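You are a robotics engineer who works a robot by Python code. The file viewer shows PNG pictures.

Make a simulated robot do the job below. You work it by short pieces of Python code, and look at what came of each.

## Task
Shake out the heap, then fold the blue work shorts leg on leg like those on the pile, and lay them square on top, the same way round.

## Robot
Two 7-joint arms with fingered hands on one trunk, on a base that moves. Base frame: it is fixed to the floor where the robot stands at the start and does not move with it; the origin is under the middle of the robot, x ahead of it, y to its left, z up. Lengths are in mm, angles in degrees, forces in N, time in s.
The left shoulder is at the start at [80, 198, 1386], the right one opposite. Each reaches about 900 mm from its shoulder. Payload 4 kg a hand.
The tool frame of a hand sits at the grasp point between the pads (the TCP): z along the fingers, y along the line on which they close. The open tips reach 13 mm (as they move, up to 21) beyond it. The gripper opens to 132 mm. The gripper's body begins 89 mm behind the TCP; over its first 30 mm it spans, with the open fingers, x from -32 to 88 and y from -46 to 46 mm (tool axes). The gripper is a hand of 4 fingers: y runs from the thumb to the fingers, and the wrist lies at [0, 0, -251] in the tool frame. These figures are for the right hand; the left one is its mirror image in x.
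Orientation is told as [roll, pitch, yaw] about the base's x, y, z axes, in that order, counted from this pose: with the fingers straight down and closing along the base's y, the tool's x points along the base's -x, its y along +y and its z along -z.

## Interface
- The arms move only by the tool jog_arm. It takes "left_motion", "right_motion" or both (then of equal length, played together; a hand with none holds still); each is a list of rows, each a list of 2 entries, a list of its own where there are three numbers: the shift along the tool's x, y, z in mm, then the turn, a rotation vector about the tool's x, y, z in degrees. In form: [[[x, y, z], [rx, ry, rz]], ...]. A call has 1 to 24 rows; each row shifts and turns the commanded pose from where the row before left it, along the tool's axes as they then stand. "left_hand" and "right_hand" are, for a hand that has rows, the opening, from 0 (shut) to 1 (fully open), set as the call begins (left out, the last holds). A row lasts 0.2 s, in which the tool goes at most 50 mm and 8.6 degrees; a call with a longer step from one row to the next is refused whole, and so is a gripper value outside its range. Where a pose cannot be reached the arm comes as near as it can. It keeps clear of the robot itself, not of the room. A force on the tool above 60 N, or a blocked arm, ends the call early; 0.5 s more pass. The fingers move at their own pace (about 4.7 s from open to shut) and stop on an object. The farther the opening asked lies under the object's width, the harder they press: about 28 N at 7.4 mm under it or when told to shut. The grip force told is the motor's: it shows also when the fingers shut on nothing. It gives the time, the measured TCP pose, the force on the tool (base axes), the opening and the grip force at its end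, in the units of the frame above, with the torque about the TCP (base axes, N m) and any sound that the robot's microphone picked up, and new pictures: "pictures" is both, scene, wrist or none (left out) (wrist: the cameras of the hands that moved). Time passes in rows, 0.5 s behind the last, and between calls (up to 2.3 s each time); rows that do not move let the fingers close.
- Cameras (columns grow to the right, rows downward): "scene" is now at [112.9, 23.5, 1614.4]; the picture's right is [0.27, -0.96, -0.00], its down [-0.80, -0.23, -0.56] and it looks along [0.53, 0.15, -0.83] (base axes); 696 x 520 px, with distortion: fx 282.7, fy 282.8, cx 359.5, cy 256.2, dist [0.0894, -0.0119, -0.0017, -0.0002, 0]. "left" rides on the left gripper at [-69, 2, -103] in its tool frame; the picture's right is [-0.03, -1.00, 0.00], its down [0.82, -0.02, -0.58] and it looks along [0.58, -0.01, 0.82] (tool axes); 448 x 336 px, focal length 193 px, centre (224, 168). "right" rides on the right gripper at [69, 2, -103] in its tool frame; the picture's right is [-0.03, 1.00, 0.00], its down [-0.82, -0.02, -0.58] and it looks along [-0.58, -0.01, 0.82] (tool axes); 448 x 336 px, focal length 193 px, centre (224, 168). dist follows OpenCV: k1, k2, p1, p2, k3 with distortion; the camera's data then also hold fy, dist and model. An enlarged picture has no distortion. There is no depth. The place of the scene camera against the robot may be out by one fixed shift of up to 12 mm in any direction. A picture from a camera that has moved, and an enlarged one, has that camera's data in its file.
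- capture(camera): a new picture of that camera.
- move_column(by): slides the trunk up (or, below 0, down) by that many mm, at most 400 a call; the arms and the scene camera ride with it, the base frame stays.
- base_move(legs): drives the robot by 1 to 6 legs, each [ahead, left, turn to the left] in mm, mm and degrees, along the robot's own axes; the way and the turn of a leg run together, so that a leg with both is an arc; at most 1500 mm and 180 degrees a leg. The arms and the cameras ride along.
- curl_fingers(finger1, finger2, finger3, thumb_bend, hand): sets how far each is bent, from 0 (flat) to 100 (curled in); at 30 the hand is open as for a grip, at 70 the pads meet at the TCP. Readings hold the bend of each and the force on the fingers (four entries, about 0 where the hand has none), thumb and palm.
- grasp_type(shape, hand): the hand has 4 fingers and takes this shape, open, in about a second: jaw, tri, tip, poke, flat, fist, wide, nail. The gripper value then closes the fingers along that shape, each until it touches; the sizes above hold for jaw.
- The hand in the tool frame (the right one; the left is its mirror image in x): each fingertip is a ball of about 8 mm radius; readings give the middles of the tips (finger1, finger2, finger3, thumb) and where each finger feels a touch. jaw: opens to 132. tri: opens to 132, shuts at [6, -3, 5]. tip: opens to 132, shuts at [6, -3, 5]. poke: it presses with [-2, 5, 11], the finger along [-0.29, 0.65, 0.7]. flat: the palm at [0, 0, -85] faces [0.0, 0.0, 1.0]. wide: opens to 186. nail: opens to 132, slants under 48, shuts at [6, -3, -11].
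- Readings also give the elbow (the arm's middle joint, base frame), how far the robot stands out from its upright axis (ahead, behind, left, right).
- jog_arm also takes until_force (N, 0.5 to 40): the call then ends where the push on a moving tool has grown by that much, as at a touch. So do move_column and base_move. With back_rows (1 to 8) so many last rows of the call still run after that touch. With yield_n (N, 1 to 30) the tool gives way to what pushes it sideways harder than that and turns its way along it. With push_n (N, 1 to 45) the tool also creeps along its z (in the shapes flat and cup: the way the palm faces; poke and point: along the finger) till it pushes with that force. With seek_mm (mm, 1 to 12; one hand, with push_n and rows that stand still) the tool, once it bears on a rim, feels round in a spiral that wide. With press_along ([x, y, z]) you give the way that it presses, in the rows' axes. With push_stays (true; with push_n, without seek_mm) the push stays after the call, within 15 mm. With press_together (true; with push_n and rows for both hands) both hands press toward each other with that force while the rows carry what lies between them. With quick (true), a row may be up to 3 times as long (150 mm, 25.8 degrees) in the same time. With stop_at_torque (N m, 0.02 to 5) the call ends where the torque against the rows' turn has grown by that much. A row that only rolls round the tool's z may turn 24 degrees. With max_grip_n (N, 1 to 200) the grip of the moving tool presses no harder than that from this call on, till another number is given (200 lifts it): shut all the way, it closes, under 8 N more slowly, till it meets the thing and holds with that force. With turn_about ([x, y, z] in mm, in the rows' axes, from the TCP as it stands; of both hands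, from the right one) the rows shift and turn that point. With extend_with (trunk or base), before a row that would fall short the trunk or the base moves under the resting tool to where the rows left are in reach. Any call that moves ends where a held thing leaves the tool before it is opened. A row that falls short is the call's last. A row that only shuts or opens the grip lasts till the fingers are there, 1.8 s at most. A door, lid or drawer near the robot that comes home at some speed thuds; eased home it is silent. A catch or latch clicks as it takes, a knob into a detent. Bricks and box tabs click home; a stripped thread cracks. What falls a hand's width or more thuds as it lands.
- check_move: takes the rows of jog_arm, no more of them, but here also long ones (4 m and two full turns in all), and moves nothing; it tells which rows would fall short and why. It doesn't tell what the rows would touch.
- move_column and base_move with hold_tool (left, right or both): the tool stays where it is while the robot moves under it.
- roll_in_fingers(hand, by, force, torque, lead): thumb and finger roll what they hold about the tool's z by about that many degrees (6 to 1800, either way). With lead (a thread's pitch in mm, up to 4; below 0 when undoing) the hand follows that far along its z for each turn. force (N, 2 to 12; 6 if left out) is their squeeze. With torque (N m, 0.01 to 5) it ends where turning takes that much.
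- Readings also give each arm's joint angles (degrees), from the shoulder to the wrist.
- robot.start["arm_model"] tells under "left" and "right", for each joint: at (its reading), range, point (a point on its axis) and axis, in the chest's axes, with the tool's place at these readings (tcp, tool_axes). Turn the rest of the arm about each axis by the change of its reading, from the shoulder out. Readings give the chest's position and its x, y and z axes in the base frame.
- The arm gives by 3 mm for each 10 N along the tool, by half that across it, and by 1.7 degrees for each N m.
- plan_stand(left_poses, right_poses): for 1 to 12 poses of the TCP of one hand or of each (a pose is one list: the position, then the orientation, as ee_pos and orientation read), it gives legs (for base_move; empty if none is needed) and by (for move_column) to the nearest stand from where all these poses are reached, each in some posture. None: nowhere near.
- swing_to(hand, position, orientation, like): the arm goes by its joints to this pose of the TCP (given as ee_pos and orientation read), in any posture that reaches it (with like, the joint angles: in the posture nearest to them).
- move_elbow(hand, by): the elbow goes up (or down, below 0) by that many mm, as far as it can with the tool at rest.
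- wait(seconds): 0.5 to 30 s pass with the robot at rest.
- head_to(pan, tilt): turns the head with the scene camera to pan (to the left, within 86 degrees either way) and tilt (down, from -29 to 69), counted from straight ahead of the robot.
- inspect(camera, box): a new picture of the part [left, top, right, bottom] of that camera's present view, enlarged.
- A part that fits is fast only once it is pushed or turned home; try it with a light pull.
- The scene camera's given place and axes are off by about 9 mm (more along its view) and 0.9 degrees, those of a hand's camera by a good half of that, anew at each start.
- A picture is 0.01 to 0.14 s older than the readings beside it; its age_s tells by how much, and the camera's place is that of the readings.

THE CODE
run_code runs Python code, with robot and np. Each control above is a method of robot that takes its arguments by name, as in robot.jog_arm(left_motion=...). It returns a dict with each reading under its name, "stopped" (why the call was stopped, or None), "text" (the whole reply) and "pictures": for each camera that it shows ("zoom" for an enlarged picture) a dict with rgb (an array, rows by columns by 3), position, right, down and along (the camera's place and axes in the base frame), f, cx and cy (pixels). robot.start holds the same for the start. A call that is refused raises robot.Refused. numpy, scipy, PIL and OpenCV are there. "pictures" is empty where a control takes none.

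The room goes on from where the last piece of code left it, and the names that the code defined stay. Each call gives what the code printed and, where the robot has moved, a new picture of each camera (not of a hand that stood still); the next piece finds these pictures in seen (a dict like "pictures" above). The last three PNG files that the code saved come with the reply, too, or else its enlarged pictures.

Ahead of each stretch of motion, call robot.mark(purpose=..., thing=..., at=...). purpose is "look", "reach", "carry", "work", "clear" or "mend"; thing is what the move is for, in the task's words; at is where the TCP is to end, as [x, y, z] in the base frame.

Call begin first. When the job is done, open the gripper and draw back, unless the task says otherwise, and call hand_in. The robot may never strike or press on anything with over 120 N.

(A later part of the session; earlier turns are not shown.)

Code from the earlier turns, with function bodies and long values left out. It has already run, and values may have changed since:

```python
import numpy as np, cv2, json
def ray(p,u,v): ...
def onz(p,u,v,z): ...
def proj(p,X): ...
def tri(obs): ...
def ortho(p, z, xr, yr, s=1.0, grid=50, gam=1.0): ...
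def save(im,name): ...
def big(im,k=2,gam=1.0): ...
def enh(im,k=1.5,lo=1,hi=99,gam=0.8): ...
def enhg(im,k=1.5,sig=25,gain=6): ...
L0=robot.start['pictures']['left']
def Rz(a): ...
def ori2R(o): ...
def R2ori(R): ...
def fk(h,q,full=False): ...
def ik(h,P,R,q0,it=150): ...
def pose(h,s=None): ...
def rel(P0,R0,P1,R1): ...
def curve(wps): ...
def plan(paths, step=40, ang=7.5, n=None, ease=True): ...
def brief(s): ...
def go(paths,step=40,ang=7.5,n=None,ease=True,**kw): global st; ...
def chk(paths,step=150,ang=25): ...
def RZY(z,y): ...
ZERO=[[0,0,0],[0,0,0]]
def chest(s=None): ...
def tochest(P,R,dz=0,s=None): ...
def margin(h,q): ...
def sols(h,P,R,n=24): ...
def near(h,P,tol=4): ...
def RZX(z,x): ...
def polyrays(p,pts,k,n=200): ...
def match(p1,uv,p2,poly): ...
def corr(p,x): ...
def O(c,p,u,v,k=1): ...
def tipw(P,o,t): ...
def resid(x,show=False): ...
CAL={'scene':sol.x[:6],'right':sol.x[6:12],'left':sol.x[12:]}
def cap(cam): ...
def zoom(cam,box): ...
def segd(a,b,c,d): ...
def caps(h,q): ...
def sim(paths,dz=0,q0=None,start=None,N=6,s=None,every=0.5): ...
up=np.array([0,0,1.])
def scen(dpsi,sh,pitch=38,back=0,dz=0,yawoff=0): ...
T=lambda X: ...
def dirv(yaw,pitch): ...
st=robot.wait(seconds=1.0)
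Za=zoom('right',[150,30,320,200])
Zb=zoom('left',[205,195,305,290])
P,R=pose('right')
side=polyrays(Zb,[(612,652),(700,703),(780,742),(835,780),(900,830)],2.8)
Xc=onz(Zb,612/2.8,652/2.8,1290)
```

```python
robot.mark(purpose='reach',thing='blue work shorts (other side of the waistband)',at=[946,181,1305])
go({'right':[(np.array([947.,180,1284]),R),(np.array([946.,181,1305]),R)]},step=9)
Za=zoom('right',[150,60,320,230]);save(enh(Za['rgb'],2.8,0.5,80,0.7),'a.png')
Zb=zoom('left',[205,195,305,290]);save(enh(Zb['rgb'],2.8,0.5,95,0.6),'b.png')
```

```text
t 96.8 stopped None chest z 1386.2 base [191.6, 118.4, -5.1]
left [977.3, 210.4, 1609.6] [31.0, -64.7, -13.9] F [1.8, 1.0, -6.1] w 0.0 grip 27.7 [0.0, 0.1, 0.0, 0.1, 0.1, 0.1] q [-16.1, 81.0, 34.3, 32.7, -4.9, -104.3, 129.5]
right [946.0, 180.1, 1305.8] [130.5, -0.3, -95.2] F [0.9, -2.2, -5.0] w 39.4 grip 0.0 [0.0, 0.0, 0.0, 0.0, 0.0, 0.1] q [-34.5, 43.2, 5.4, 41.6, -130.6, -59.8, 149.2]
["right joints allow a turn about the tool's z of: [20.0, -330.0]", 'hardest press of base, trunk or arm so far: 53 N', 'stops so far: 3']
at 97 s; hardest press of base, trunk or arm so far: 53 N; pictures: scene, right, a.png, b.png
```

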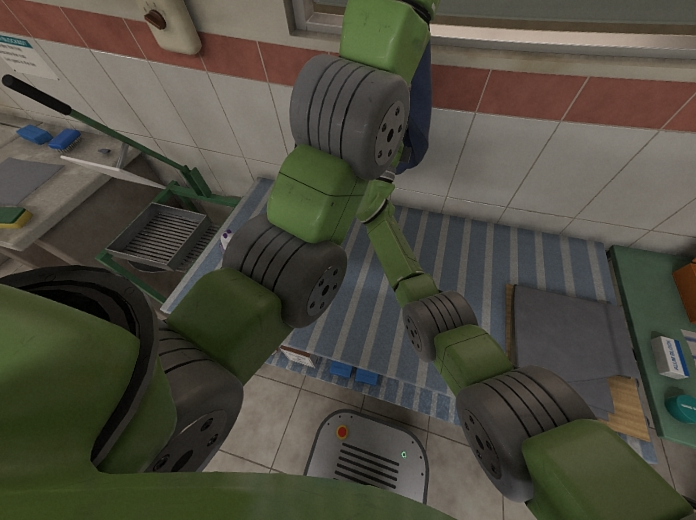

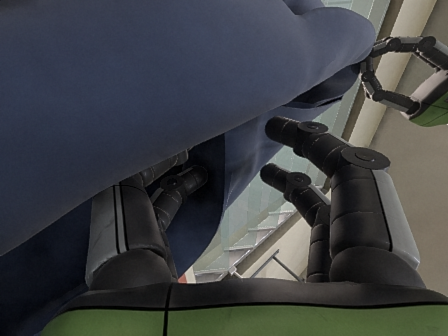

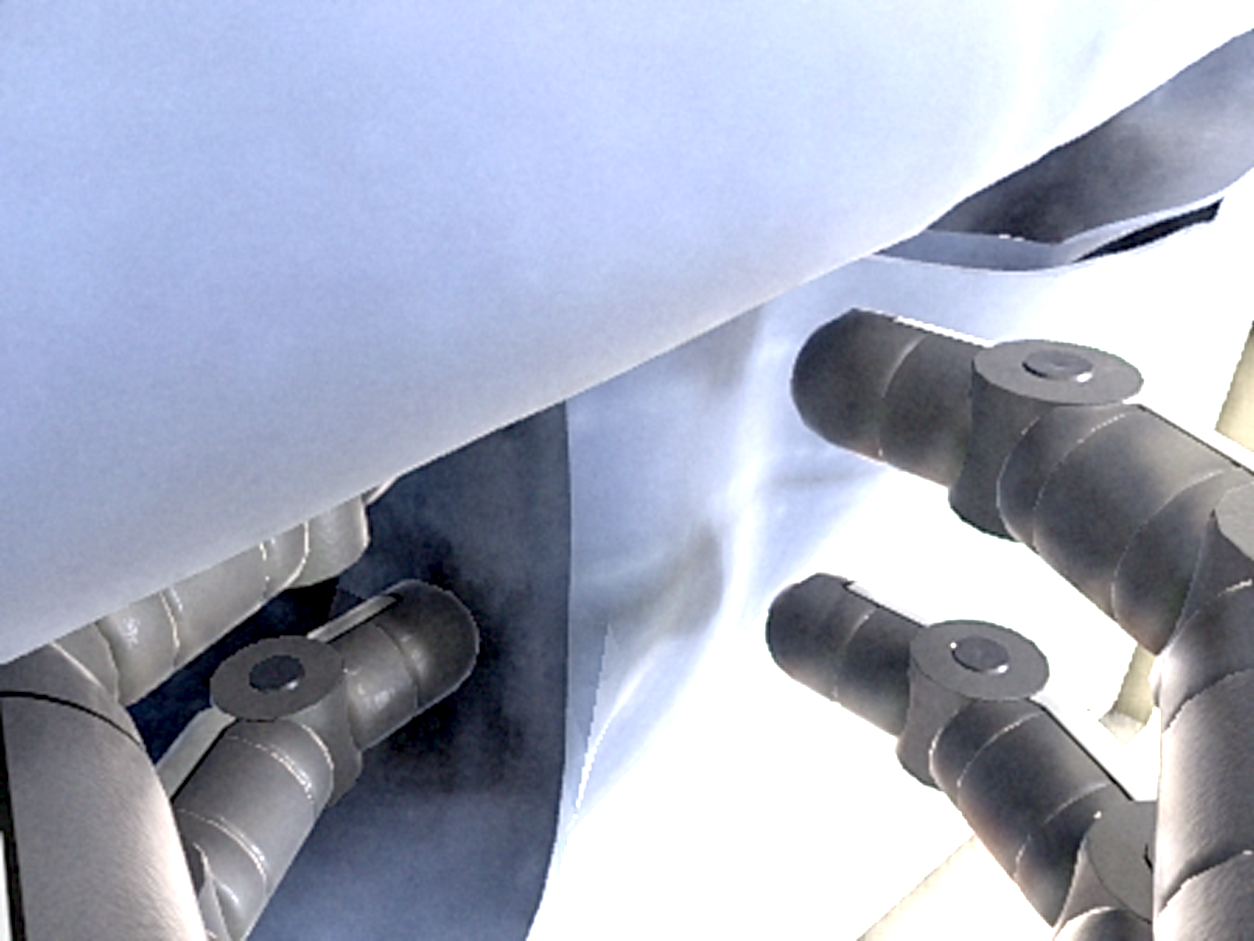

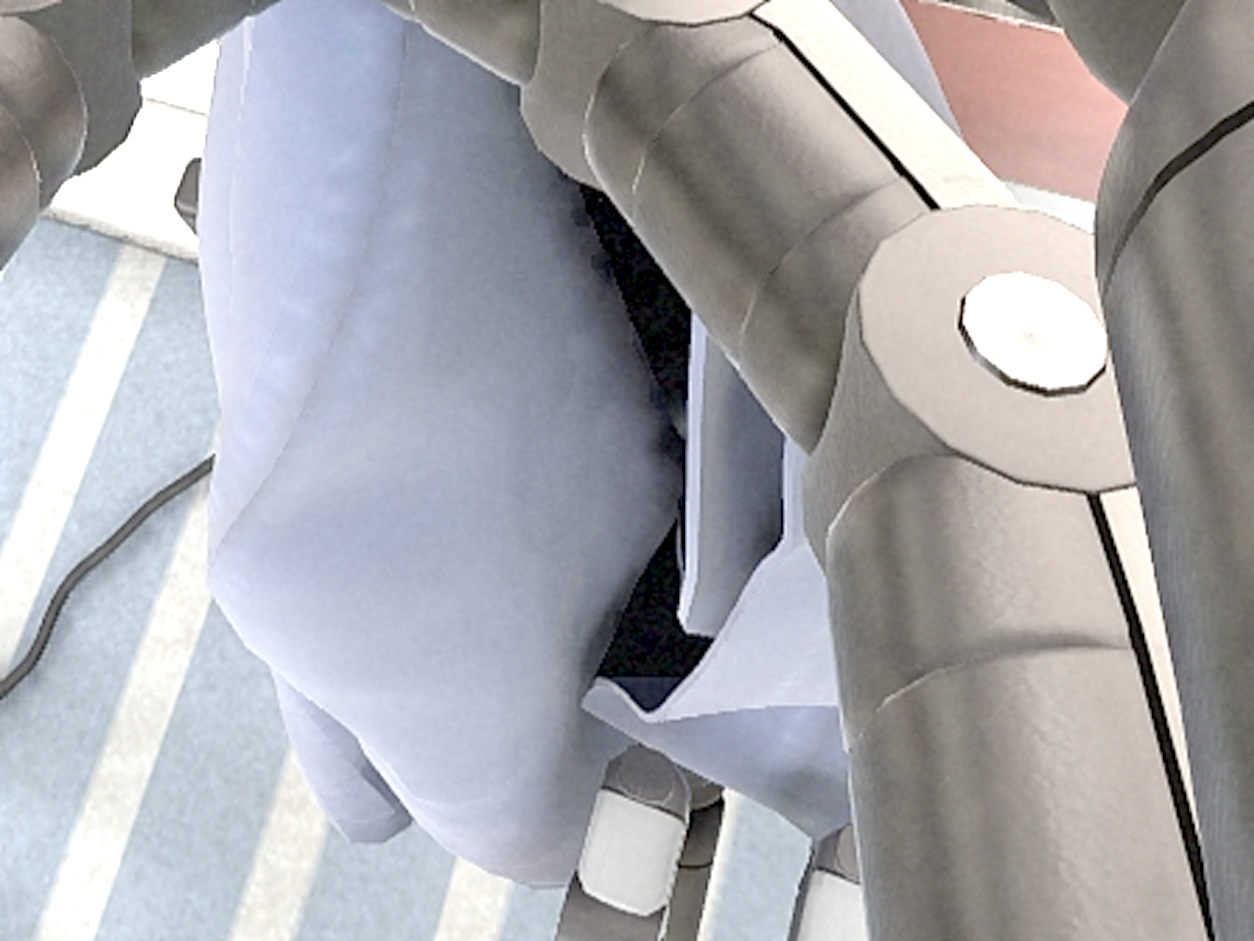

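```python
P,R=pose('right')
side=polyrays(Zb,[(585,706),(690,765),(810,838),(900,900)],2.8)
dep=[]
for uv in [(567,410),(570,560),(565,740)]:
    X,e=match(Za,np.array(uv)/2.8,Zb,side);t=R.T@(X-P);dep.append(t[2]);print(uv,X,e,t.round(1))
if max(dep)<-4:
    st=robot.jog_arm(right_motion=[ZERO]*2,right_hand=0.0);brief(st);print(st['right_fingertips'])
    Za=zoom('right',[150,60,320,230]);save(enh(Za['rgb'],2.8,0.5,80,0.7),'a.png')
    Zb=zoom('left',[205,195,305,290]);save(enh(Zb['rgb'],2.8,0.5,95,0.6),'b.png')
```

```text
(567, 410) [ 943.1  202.6 1294.7] 0.03 [ 22.2  -5.2 -10.9]
(570, 560) [ 938.9  186.7 1292.3] 0.0 [  6.   -5.3 -14.6]
(565, 740) [ 932.9  166.3 1287.3] 0.02 [-14.8  -6.5 -21. ]
t 99.9 stopped None chest z 1386.2 base [191.6, 118.4, -5.1]
left [977.2, 210.3, 1609.6] [31.0, -64.7, -13.9] F [1.8, 1.0, -6.1] w 0.0 grip 28.1 [0.1, 0.0, 0.0, 0.0, 0.0, 0.1] q [-16.1, 81.0, 34.3, 32.7, -4.9, -104.3, 129.5]
right [945.9, 180.0, 1305.5] [130.5, -0.3, -95.1] F [0.9, -2.2, -4.7] w 0.0 grip 28.1 [0.0, 0.0, 0.0, 0.1, 0.1, 0.1] q [-34.5, 43.2, 5.4, 41.5, -130.6, -59.8, 149.3]
["right joints allow a turn about the tool's z of: [20.0, -330.0]", 'hardest press of base, trunk or arm so far: 53 N', 'stops so far: 3']
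[[18.4, 12.9, 5.6], [-18.3, 8.1, 7.4], [-17.9, -7.4, 7.3], [18.3, -4.6, 5.5]]
at 100 s; hardest press of base, trunk or arm so far: 53 N; pictures: scene, right, a.png, b.png
```

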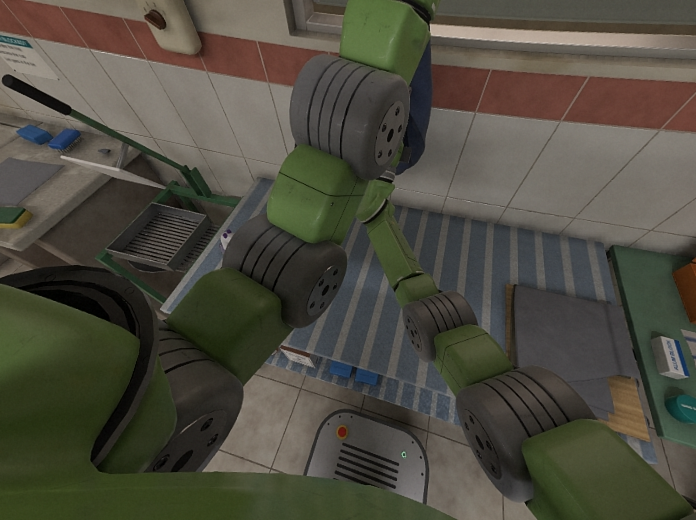

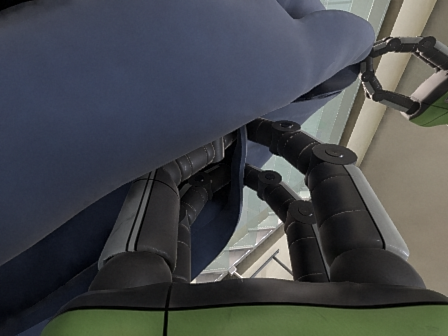

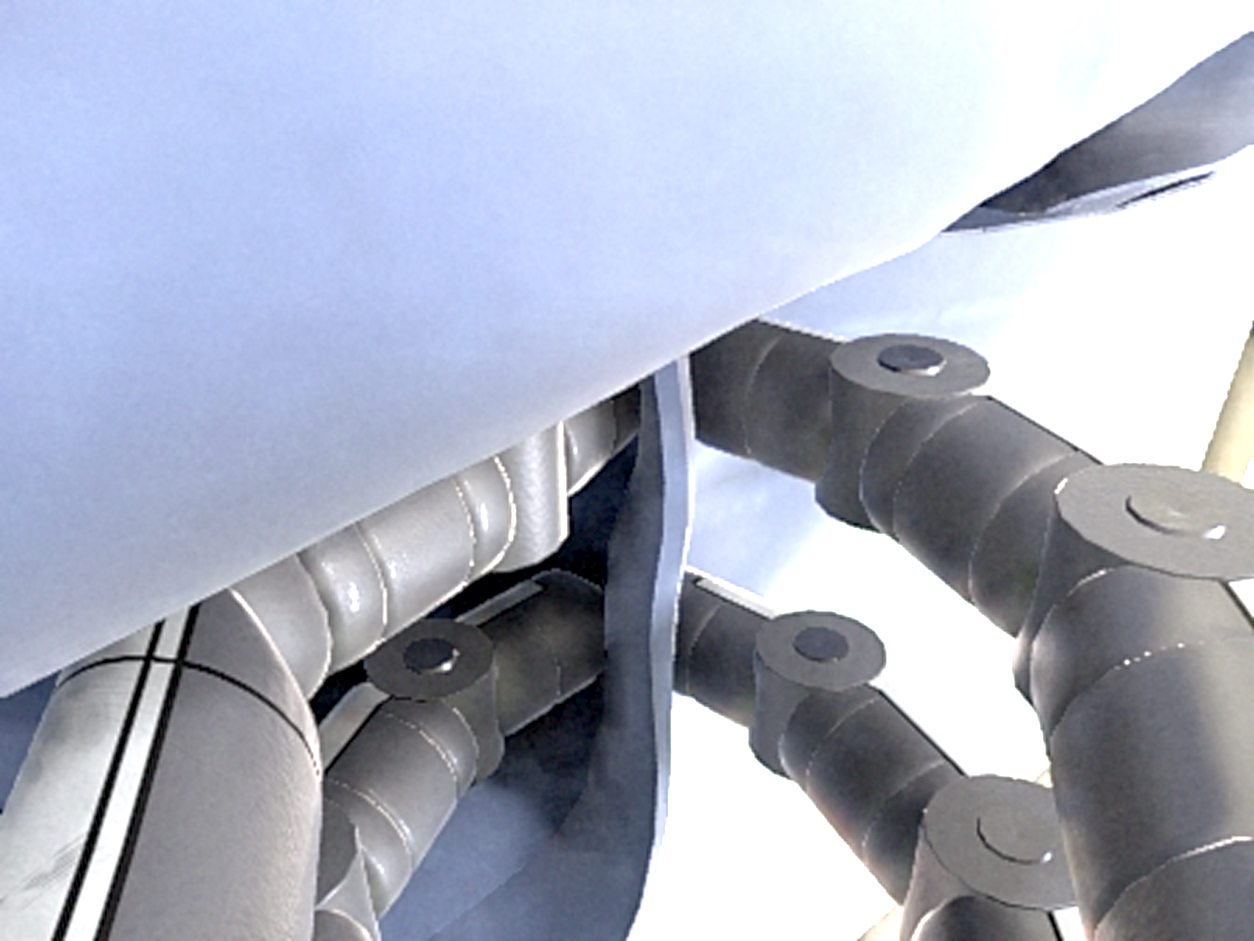

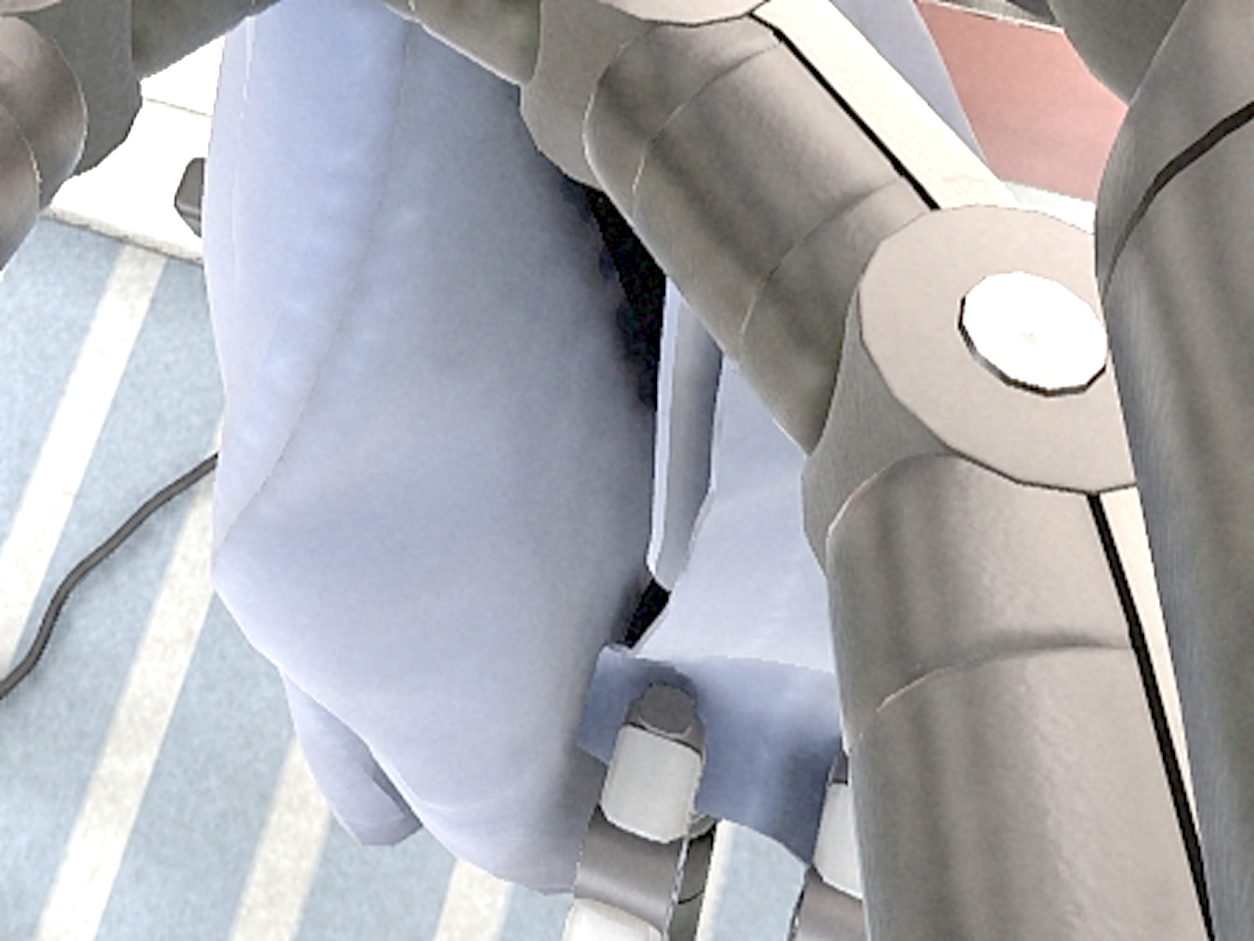

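```python
def Rr(yaw,pitch,roll):
    # z along (yaw,pitch); x = left of z, turned toward up by roll
    z=dirv(yaw,pitch);h=dirv(yaw+90,0);v=np.cross(z,h)
    return RZX(z,h*np.cos(np.radians(roll))+v*np.sin(np.radians(roll)))
def ypr(R):
    z=R[:,2];yaw=np.degrees(np.arctan2(z[1],z[0]));p=np.degrees(np.arcsin(z[2]));h=dirv(yaw+90,0);v=np.cross(z,h)
    return np.round([yaw,p,np.degrees(np.arctan2(R[:,0]@v,R[:,0]@h))],1)
print(ypr(pose('left')[1]),ypr(pose('right')[1]))
pp={'left':[(np.array([965.,232,1580]),Rr(10,-22,-60)),(np.array([915.,268,1490]),Rr(-8,-26,-40)),(np.array([865.,285,1410]),Rr(-25,-30,-25))],
'right':[(np.array([925.,110,1335]),Rr(0,10,5)),(np.array([890.,15,1380]),Rr(15,-14,22)),(np.array([860.,-45,1405]),Rr(45,-20,45))]}
sim(pp);chk(pp,step=60,ang=12)
def pinL(P,R): return P+R@[-18,0,7]
def pinR(P,R): return P+R@[18,0,7]
print([np.linalg.norm(pinL(*a)-pinR(*b)).round() for a,b in zip([pose('left')]+pp['left'],[pose('right')]+pp['right'])])
```

```text
[ 19.7 -21.5 -76.3] [-4.8 40.5 -0.4]
0.00  l [-16, 81, 34, 33, -5, -104, 129] el[369, 114, 79] r [-34, 44, 5, 41, -131, -60, 150] el[298, -48, -205] gap 146 up1-up2 low 1087
0.50  l [-13, 74, 40, 37, 2, -105, 116] el[370, 128, 57] r [-33, 21, 30, 58, -100, -34, 108] el[256, -82, -236] gap 140 up2-fore low 1088
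1.00  l [-10, 66, 46, 43, 11, -108, 105] el[369, 146, 29] r [-30, 1, 66, 49, -51, -33, 65] el[229, -112, -198] gap 80 up2-fore low 1126
1.50  l [-3, 52, 56, 52, 29, -113, 90] el[360, 180, -17] r [-21, -11, 93, 40, -6, -42, 37] el[210, -147, -150] gap 128 fore-fore low 1156
2.00  l [4, 39, 63, 59, 46, -119, 78] el[341, 213, -60] r [-10, -5, 95, 44, 30, -69, 33] el[230, -171, -131] gap 181 wr-cam low 1154
2.50  l [10, 29, 66, 65, 61, -122, 67] el[322, 239, -94] r [2, 4, 95, 37, 62, -86, 32] el[252, -205, -104] gap 222 cam-cam low 1154
3.00  l [15, 23, 68, 68, 75, -127, 57] el[303, 258, -118] r [11, 19, 90, 23, 87, -101, 35] el[275, -238, -70] gap 265 up1-up1 low 1162
every row is in reach
left fingertips at the last pose, as now bent (base frame): [[872.0, 267.0, 1419.0], [876.0, 299.0, 1403.0], [870.0, 297.0, 1396.0], [862.0, 264.0, 1408.0]]
right fingertips at the last pose, as now bent (base frame): [[867.0, -33.0, 1422.0], [877.0, -55.0, 1395.0], [866.0, -50.0, 1384.0], [857.0, -28.0, 1411.0]]
[np.float64(316.0), np.float64(276.0), np.float64(248.0), np.float64(294.0)]
at 100 s; hardest press of base, trunk or arm so far: 53 N; pictures: scene
```

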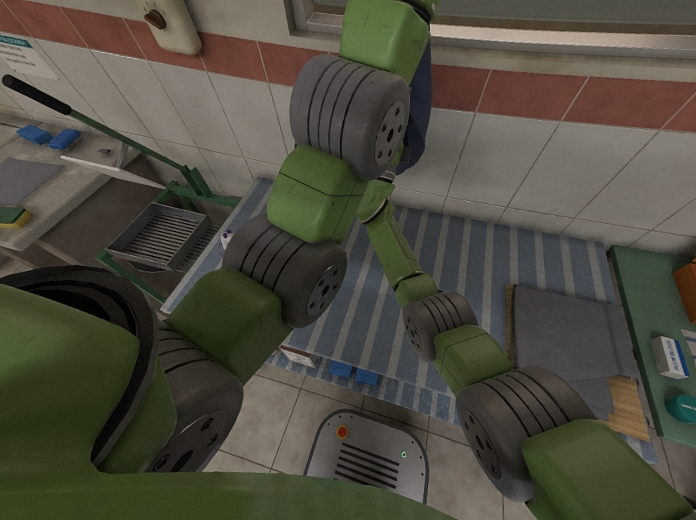

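```python
robot.mark(purpose='work',thing='blue work shorts (spread to shake out)',at=[860,-45,1405])
go(pp,step=26,ang=7)
Za=zoom('scene',[290,20,560,290]);save(enh(Za['rgb'],1.8,0.5,85,0.7),'a.png')
```

```text
t 104.3 stopped None chest z 1382.2 base [191.6, 118.4, -5.1]
left [866.3, 283.7, 1409.9] [57.8, -21.7, -102.0] F [1.9, -1.6, -4.1] w 0.0 grip 27.6 [0.1, 0.1, 0.1, 0.1, 0.0, 0.0] q [15.2, 23.5, 66.8, 68.2, 75.6, -126.6, 57.5]
right [861.6, -45.0, 1402.9] [62.8, 42.0, -63.8] F [0.9, -1.7, -2.4] w 0.0 grip 28.0 [0.1, 0.0, 0.0, 0.1, 0.1, 0.0] q [11.4, 19.5, 91.1, 20.5, 87.4, -100.4, 34.3]
["left joints allow a turn about the tool's z of: [250.0, -130.0]", "right joints allow a turn about the tool's z of: [140.0, -230.0]", 'hardest press of base, trunk or arm so far: 53 N', 'stops so far: 3']
at 104 s; hardest press of base, trunk or arm so far: 53 N; pictures: scene, right, left, a.png
```

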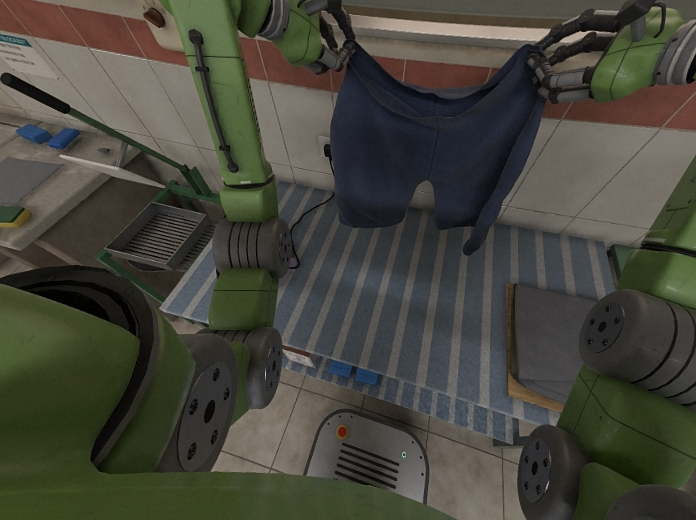

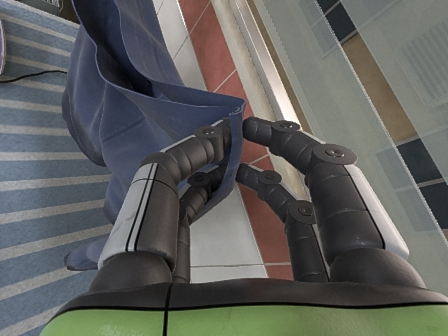

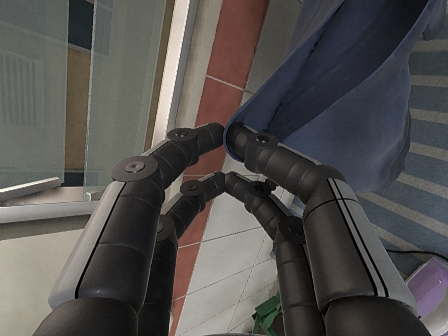

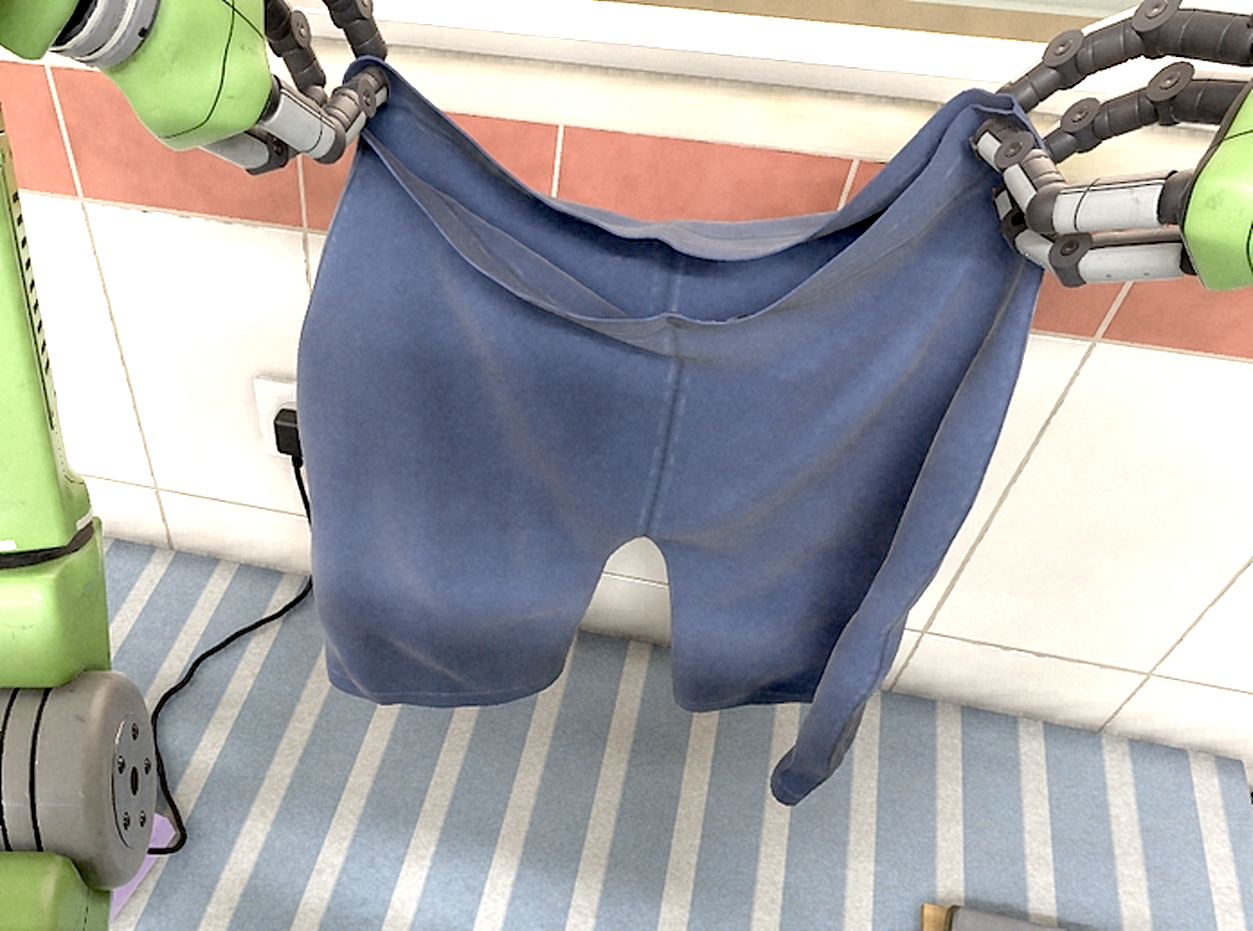

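```python
Zb=zoom('right',[50,0,260,160]);save(enh(Zb['rgb'],2.8,0.5,85,0.7),'b.png')
Zc=zoom('left',[215,0,425,200]);save(enh(Zc['rgb'],2.8,0.5,85,0.7),'c.png')
a=pinL(*pose('left'));b=pinR(*pose('right'));print(a,b,np.linalg.norm(a-b))
def onplane(p,u,v,P0,n):
    o,d=ray(p,u,v);return o+d*((P0-o)@n)/(d@n)
n_=np.cross(a-b,up);n_/=np.linalg.norm(n_)
for nm,uv in [('front c',(665,240)),('back c',(670,316)),('crotch',(645,537)),('hemLi',(560,678)),('hemRi',(680,705)),('hemLo',(330,685))]:
    print(nm,onplane(Za,uv[0]/1.8,uv[1]/1.8,a,n_).round())
```

```text
[ 868.32996445  264.76048153 1413.0896527 ] [ 860.33513644  -28.32791291 1412.5665212 ] 293.197881800998
front c [ 864.  108. 1350.]
back c [ 864.   97. 1309.]
crotch [ 863.   83. 1154.]
hemLi [864. 123. 999.]
hemRi [862.  25. 990.]
hemLo [870. 320. 943.]
at 107 s; hardest press of base, trunk or arm so far: 53 N; pictures: b.png, c.png
```

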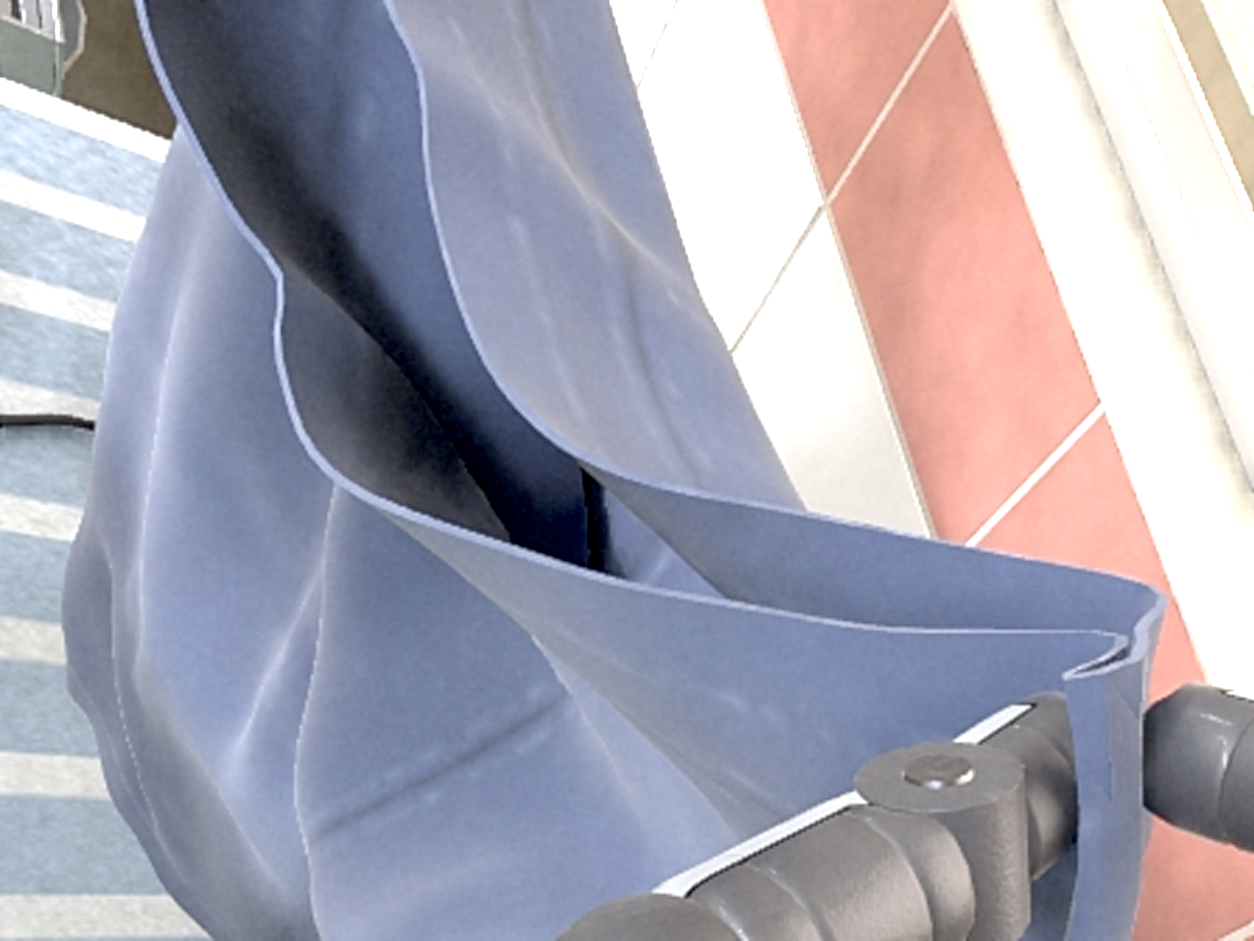

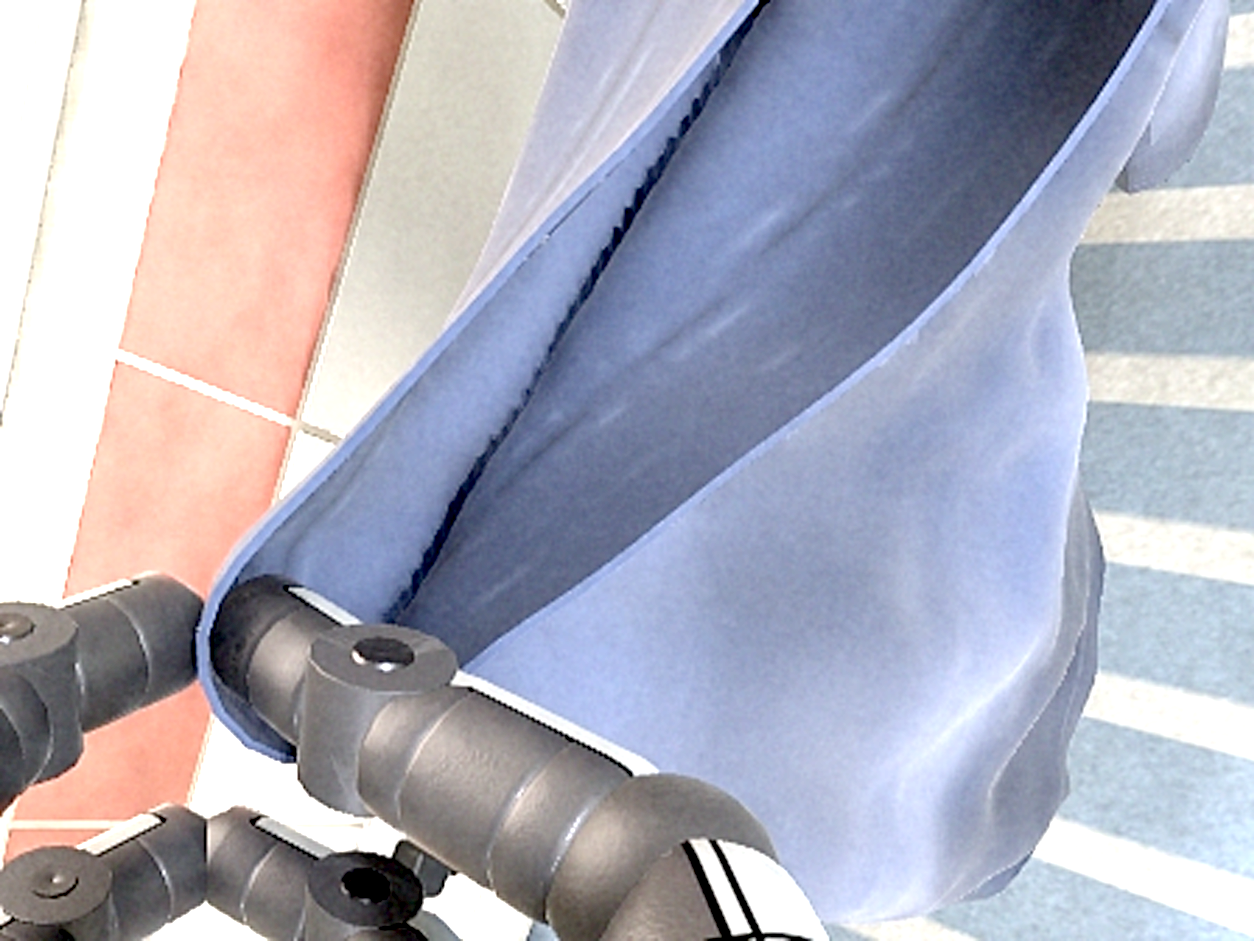

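```python
U=dirv(-5.35,0);V=dirv(84.65,0);O0=np.array([463.6,0,0])
def W(u,v,z): return O0+U*u+V*v+up*z
def uvz(P): return np.array([(P-O0)@U,(P-O0)@V,P[2]])
def tcpL(pin,R): return pin-R@[-18,0,7]
def tcpR(pin,R): return pin-R@[18,0,7]
print(uvz(a),uvz(b))
RLs=Rr(-30,-33,-18);RRs=Rr(62,-22,62)
pp={'left':[(tcpL(W(375,312,1410),RLs),RLs)],'right':[(tcpR(W(385,-24,1410),RRs),RRs)]}
sim(pp,every=1)
robot.mark(purpose='work',thing='blue work shorts (draw the waistband taut)',at=pp['right'][0][0].tolist())
go(pp,step=10,ang=5)
Za=zoom('scene',[290,20,580,290]);save(enh(Za['rgb'],1.8,0.5,85,0.7),'a.png')
```

```text
[ 378.28071238  301.34392203 1413.0896527 ] [ 397.64812337    8.78687184 1412.5665212 ]
0.00  l [15, 24, 67, 68, 76, -126, 57] el[306, 259, -116] r [11, 20, 91, 20, 87, -100, 34] el[276, -237, -65] gap 265 up1-up1 low 1159
1.00  l [18, 29, 65, 62, 84, -132, 49] el[312, 274, -99] r [17, 40, 78, 4, 109, -119, 44] el[307, -268, -18] gap 265 up1-up1 low 1170
t 108.9 stopped None chest z 1383.1 base [191.6, 118.4, -5.1]
left [867.0, 294.3, 1409.1] [55.4, -14.9, -110.0] F [3.1, -1.4, -2.6] w 0.0 grip 27.9 [0.0, 0.1, 0.0, 0.0, 0.0, 0.0] q [18.1, 29.1, 64.3, 63.4, 85.2, -132.9, 50.5]
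right [846.0, -74.8, 1398.9] [50.0, 55.0, -62.5] F [0.1, 0.1, -2.2] w 0.0 grip 28.3 [0.0, 0.1, 0.1, 0.0, 0.0, 0.1] q [17.3, 37.8, 72.2, 16.4, 111.2, -121.8, 49.4]
["left joints allow a turn about the tool's z of: [240.0, -140.0]", "right joints allow a turn about the tool's z of: [130.0, -240.0]", 'hardest press of base, trunk or arm so far: 53 N', 'stops so far: 3']
at 109 s; hardest press of base, trunk or arm so far: 53 N; pictures: scene, right, left, a.png
```

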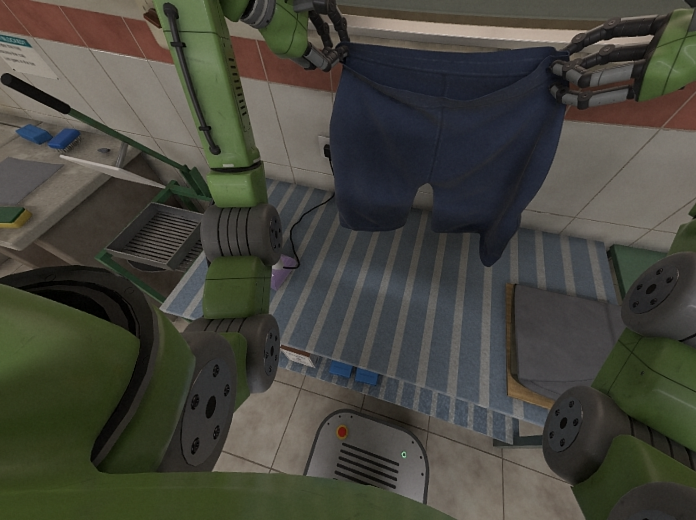

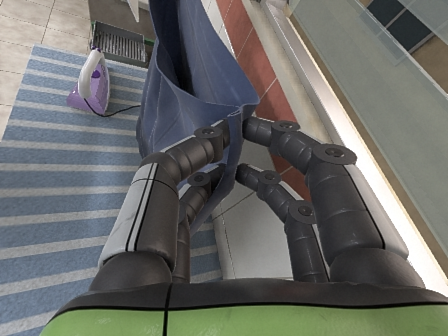

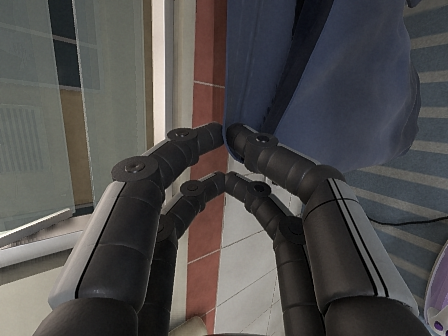

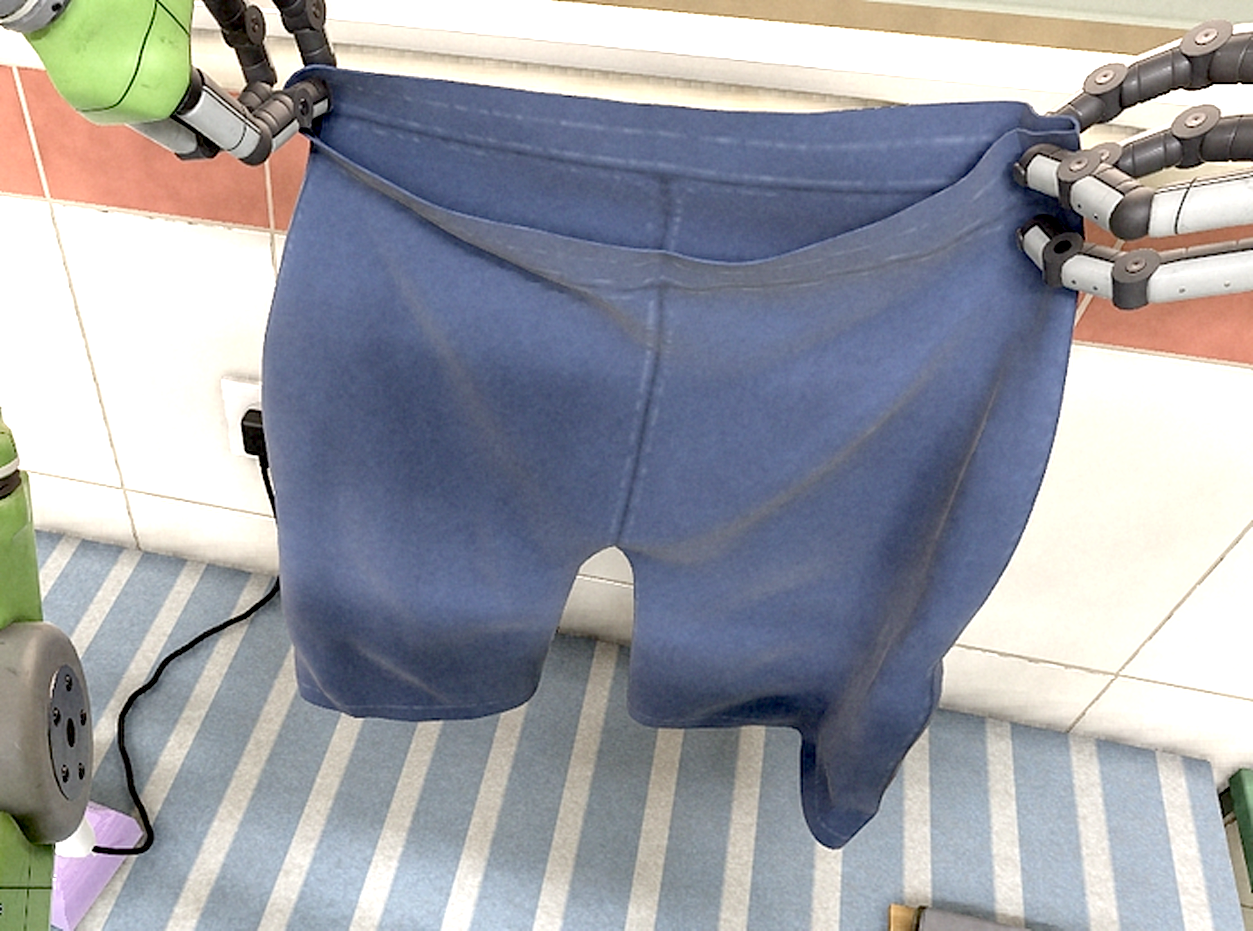

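```python
def rows_world(h,steps):
    P,R=pose(h);return [[[float(x) for x in R.T@np.array(d,float)],[0,0,0]] for d in steps]
d=-U*65+up*95;Z=np.zeros(3)
steps=[d,Z,-d,Z,d,Z,-d,Z,d,Z,-up*95-U*10,Z]
rw={'left_motion':rows_world('left',steps),'right_motion':rows_world('right',steps)}
print(robot.check_move(**rw)['text'][:200])
PLn,RLn=pose('left');PRn,RRn=pose('right')
sim({'left':[(PLn+d,RLn),(PLn-U*75,RLn)],'right':[(PRn+d,RRn),(PRn-U*75,RRn)]},every=1)
robot.mark(purpose='work',thing='blue work shorts (shake out)',at=(PRn-U*75).tolist())
st=robot.jog_arm(**rw,quick=True);brief(st)
st=robot.wait(seconds=1.0)
Za=zoom('scene',[270,20,620,320]);save(enh(Za['rgb'],1.8,0.5,85,0.7),'a.png')
```

```text
every row is in reach
left fingertips at the last pose, as now bent (base frame): [[795.0, 283.0, 1415.0], [804.0, 316.0, 1404.0], [798.0, 316.0, 1397.0], [785.0, 282.0, 1405.0]]
right fingertips at t
0.00  l [18, 29, 64, 63, 85, -133, 50] el[314, 274, -100] r [17, 38, 72, 16, 111, -122, 49] el[317, -272, -41] gap 265 up1-up1 low 1172
1.00  l [22, 36, 81, 49, 102, -148, 67] el[294, 282, -27] r [20, 41, 85, 13, 120, -131, 66] el[291, -274, 1] gap 265 up1-up1 low 1182
2.00  l [22, 14, 80, 69, 98, -143, 61] el[270, 275, -115] r [20, 17, 93, 22, 118, -128, 58] el[262, -265, -68] gap 265 up1-up1 low 1156
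t 114.2 stopped None chest z 1379.2 base [191.5, 118.4, -5.1]
left [785.8, 301.9, 1411.6] [55.8, -14.8, -110.0] F [1.0, -3.2, -3.5] w 0.0 grip 28.5 [0.0, 0.0, 0.0, 0.0, 0.1, 0.0] q [22.3, 13.2, 82.5, 66.6, 96.9, -142.6, 59.9]
right [765.7, -67.5, 1401.7] [49.6, 55.0, -62.8] F [1.5, -0.9, -2.4] w 0.0 grip 27.8 [0.0, 0.1, 0.0, 0.0, 0.0, 0.0] q [20.2, 18.2, 94.7, 18.9, 117.7, -128.3, 58.2]
["left joints allow a turn about the tool's z of: [250.0, -120.0]", "right joints allow a turn about the tool's z of: [110.0, -260.0]", 'hardest press of base, trunk or arm so far: 53 N', 'stops so far: 3']
at 115 s; hardest press of base, trunk or arm so far: 53 N; pictures: scene, right, left, a.png
```

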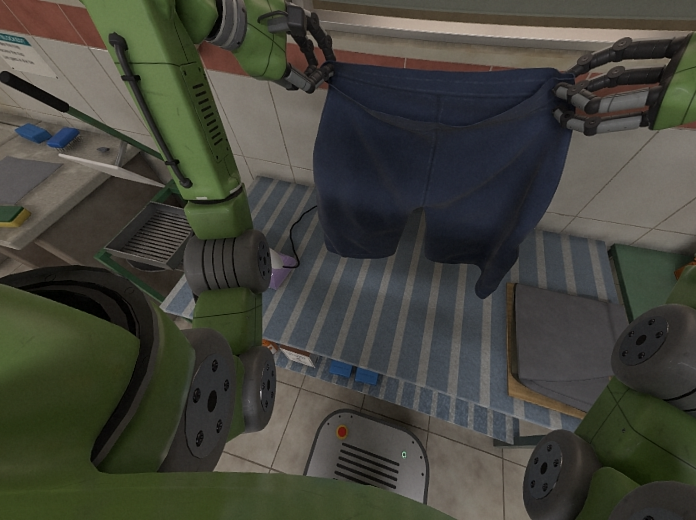

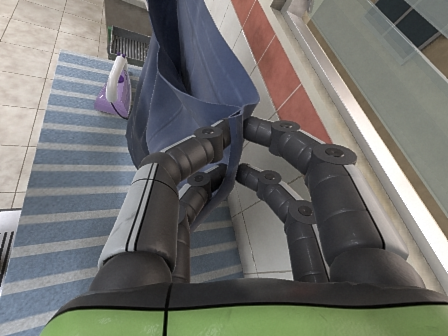

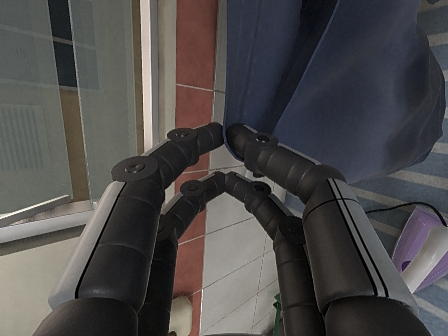

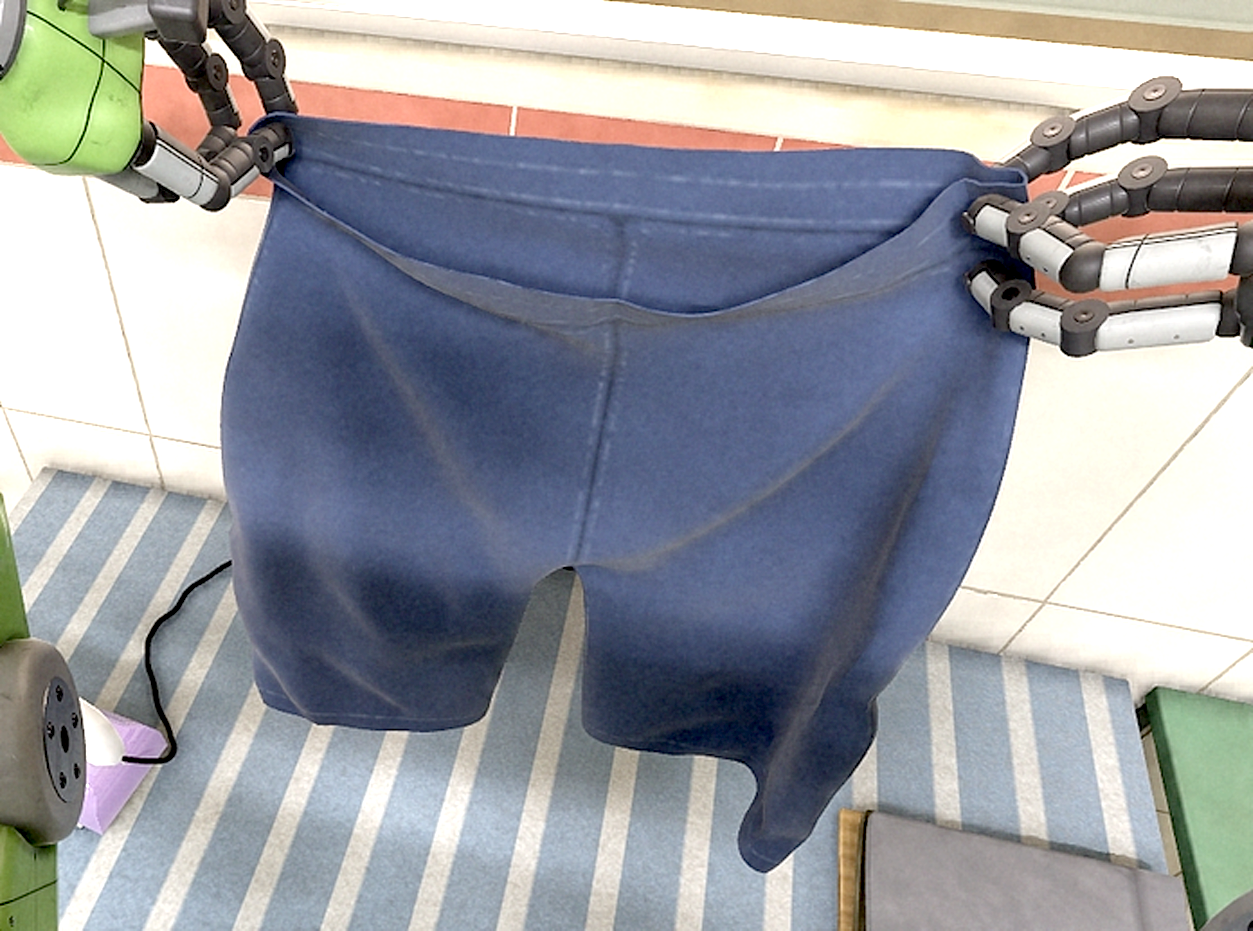

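```python
L0c=corr(L0,CAL['left'])
for nm,uv in [('basin',(204,208)),('rack bar',(160,200)),('basket',(155,232)),('box',(30,172))]: print(nm,uvz(onz(L0c,*uv,0)).round(),uvz(onz(L0c,*uv,150)).round())
print('base',uvz(np.array([191.5,118.4,0])),'pins',uvz(pinL(*pose('left'))),uvz(pinR(*pose('right'))),ypr(pose('left')[1]),ypr(pose('right')[1]))
def LP(u,v,z,R): return (tcpL(W(u,v,z),R),R)
def RP(u,v,z,R): return (tcpR(W(u,v,z),R),R)
PLn,RLn=pose('left');PRn,RRn=pose('right')
dzc=-200
start={'left':(PLn+up*dzc,RLn),'right':(PRn+up*dzc,RRn)}
# in the present stand; the base is 360 further back during the first leg
pp={'left':[LP(285,308,945,Rr(-28,-52,-12)),LP(400,308,880,Rr(-24,-54,-12)),LP(495,308,846,Rr(-20,-55,-12))],
    'right':[RP(285,-28,950,Rr(58,-42,95)),RP(400,-28,885,Rr(50,-46,112)),RP(495,-28,850,Rr(42,-48,122))]}
q=sim(pp,dz=dzc,start=start)
print(pp['right'][-1][1].round(2),pp['left'][-1][1].round(2))
```

```text
basin [-1294.   199.     0.] [-1133.   195.   150.]
rack bar [-1237.   561.     0.] [-1082.   510.   150.]
basket [-1665.   642.     0.] [-1455.   580.   150.]
box [-1045.  1478.     0.] [-916. 1306.  150.]
base [-281.95420876   92.51375121    0.        ] pins [ 300.39980021  311.28830405 1409.18713599] [ 310.61185151  -24.12364371 1410.65973324] [-30.1 -33.3 -17.9] [ 62.2 -22.   62.3]
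0.00  l [22, 14, 82, 66, 96, -142, 60] el[268, 274, -110] r [20, 19, 94, 19, 117, -128, 58] el[262, -265, -60] gap 265 up1-up1 low 951
0.50  l [19, -5, 69, 86, 86, -139, 47] el[223, 247, -207] r [19, -13, 94, 43, 105, -128, 67] el[206, -242, -152] gap 249 up1-up1 low 910
1.00  l [15, -7, 59, 89, 75, -137, 39] el[206, 232, -243] r [16, -19, 92, 44, 91, -124, 75] el[190, -229, -174] gap 246 up1-up1 low 874
1.50  l [13, 1, 47, 86, 64, -126, 32] el[227, 230, -253] r [13, -12, 84, 40, 81, -113, 79] el[212, -228, -182] gap 260 up1-up1 low 864
2.00  l [10, 15, 37, 74, 54, -113, 26] el[272, 231, -238] r [10, 5, 72, 30, 71, -103, 84] el[263, -229, -171] gap 265 up1-up1 low 879
2.50  l [8, 25, 29, 64, 47, -103, 22] el[304, 230, -222] r [8, 17, 61, 24, 65, -93, 86] el[298, -227, -161] gap 265 up1-up1 low 889
3.00  l [7, 36, 21, 54, 41, -93, 19] el[336, 229, -196] r [6, 30, 48, 18, 59, -84, 90] el[334, -224, -143] gap 265 up1-up1 low 877
[[ 0.82  0.27  0.5 ]
 [ 0.03 -0.89  0.45]
 [ 0.57 -0.35 -0.74]] [[ 0.17  0.82  0.54]
 [ 0.98 -0.08 -0.2 ]
 [-0.12  0.56 -0.82]]
at 115 s; hardest press of base, trunk or arm so far: 53 N; pictures: none, as the robot has not moved
```

```python
robot.mark(purpose='work',thing='blue work shorts (lay flat over the table edge)',at=W(-100,-50,950).tolist())
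st=robot.base_move(legs=[[-390,-2,0]]);brief(st)
print(uvz(pinL(*pose('left'))),uvz(pinR(*pose('right'))))
Za=zoom('scene',[250,20,620,320]);save(enh(Za['rgb'],1.8,0.5,85,0.7),'a.png')
```

```text
t 118.1 stopped None chest z 1379.0 base [-192.9, 152.0, -5.1]
left [410.0, 331.9, 1406.7] [55.2, -15.0, -110.1] F [2.3, -0.9, -3.5] w 0.0 grip 28.3 [0.1, 0.0, 0.1, 0.1, 0.0, 0.1] q [22.1, 13.7, 82.0, 66.3, 96.6, -142.4, 59.8]
right [388.8, -36.9, 1396.8] [48.8, 55.3, -63.6] F [0.0, -0.2, -2.1] w 0.0 grip 28.3 [0.0, 0.0, 0.1, 0.0, 0.0, 0.0] q [20.1, 18.8, 94.1, 18.6, 117.5, -128.3, 58.1]
['hardest press of base, trunk or arm so far: 53 N', 'stops so far: 3']
[ -83.44399746  306.17943718 1407.49987399] [ -73.94177171  -29.00497807 1408.97374378]
at 118 s; hardest press of base, trunk or arm so far: 53 N; pictures: scene, right, left, a.png
```

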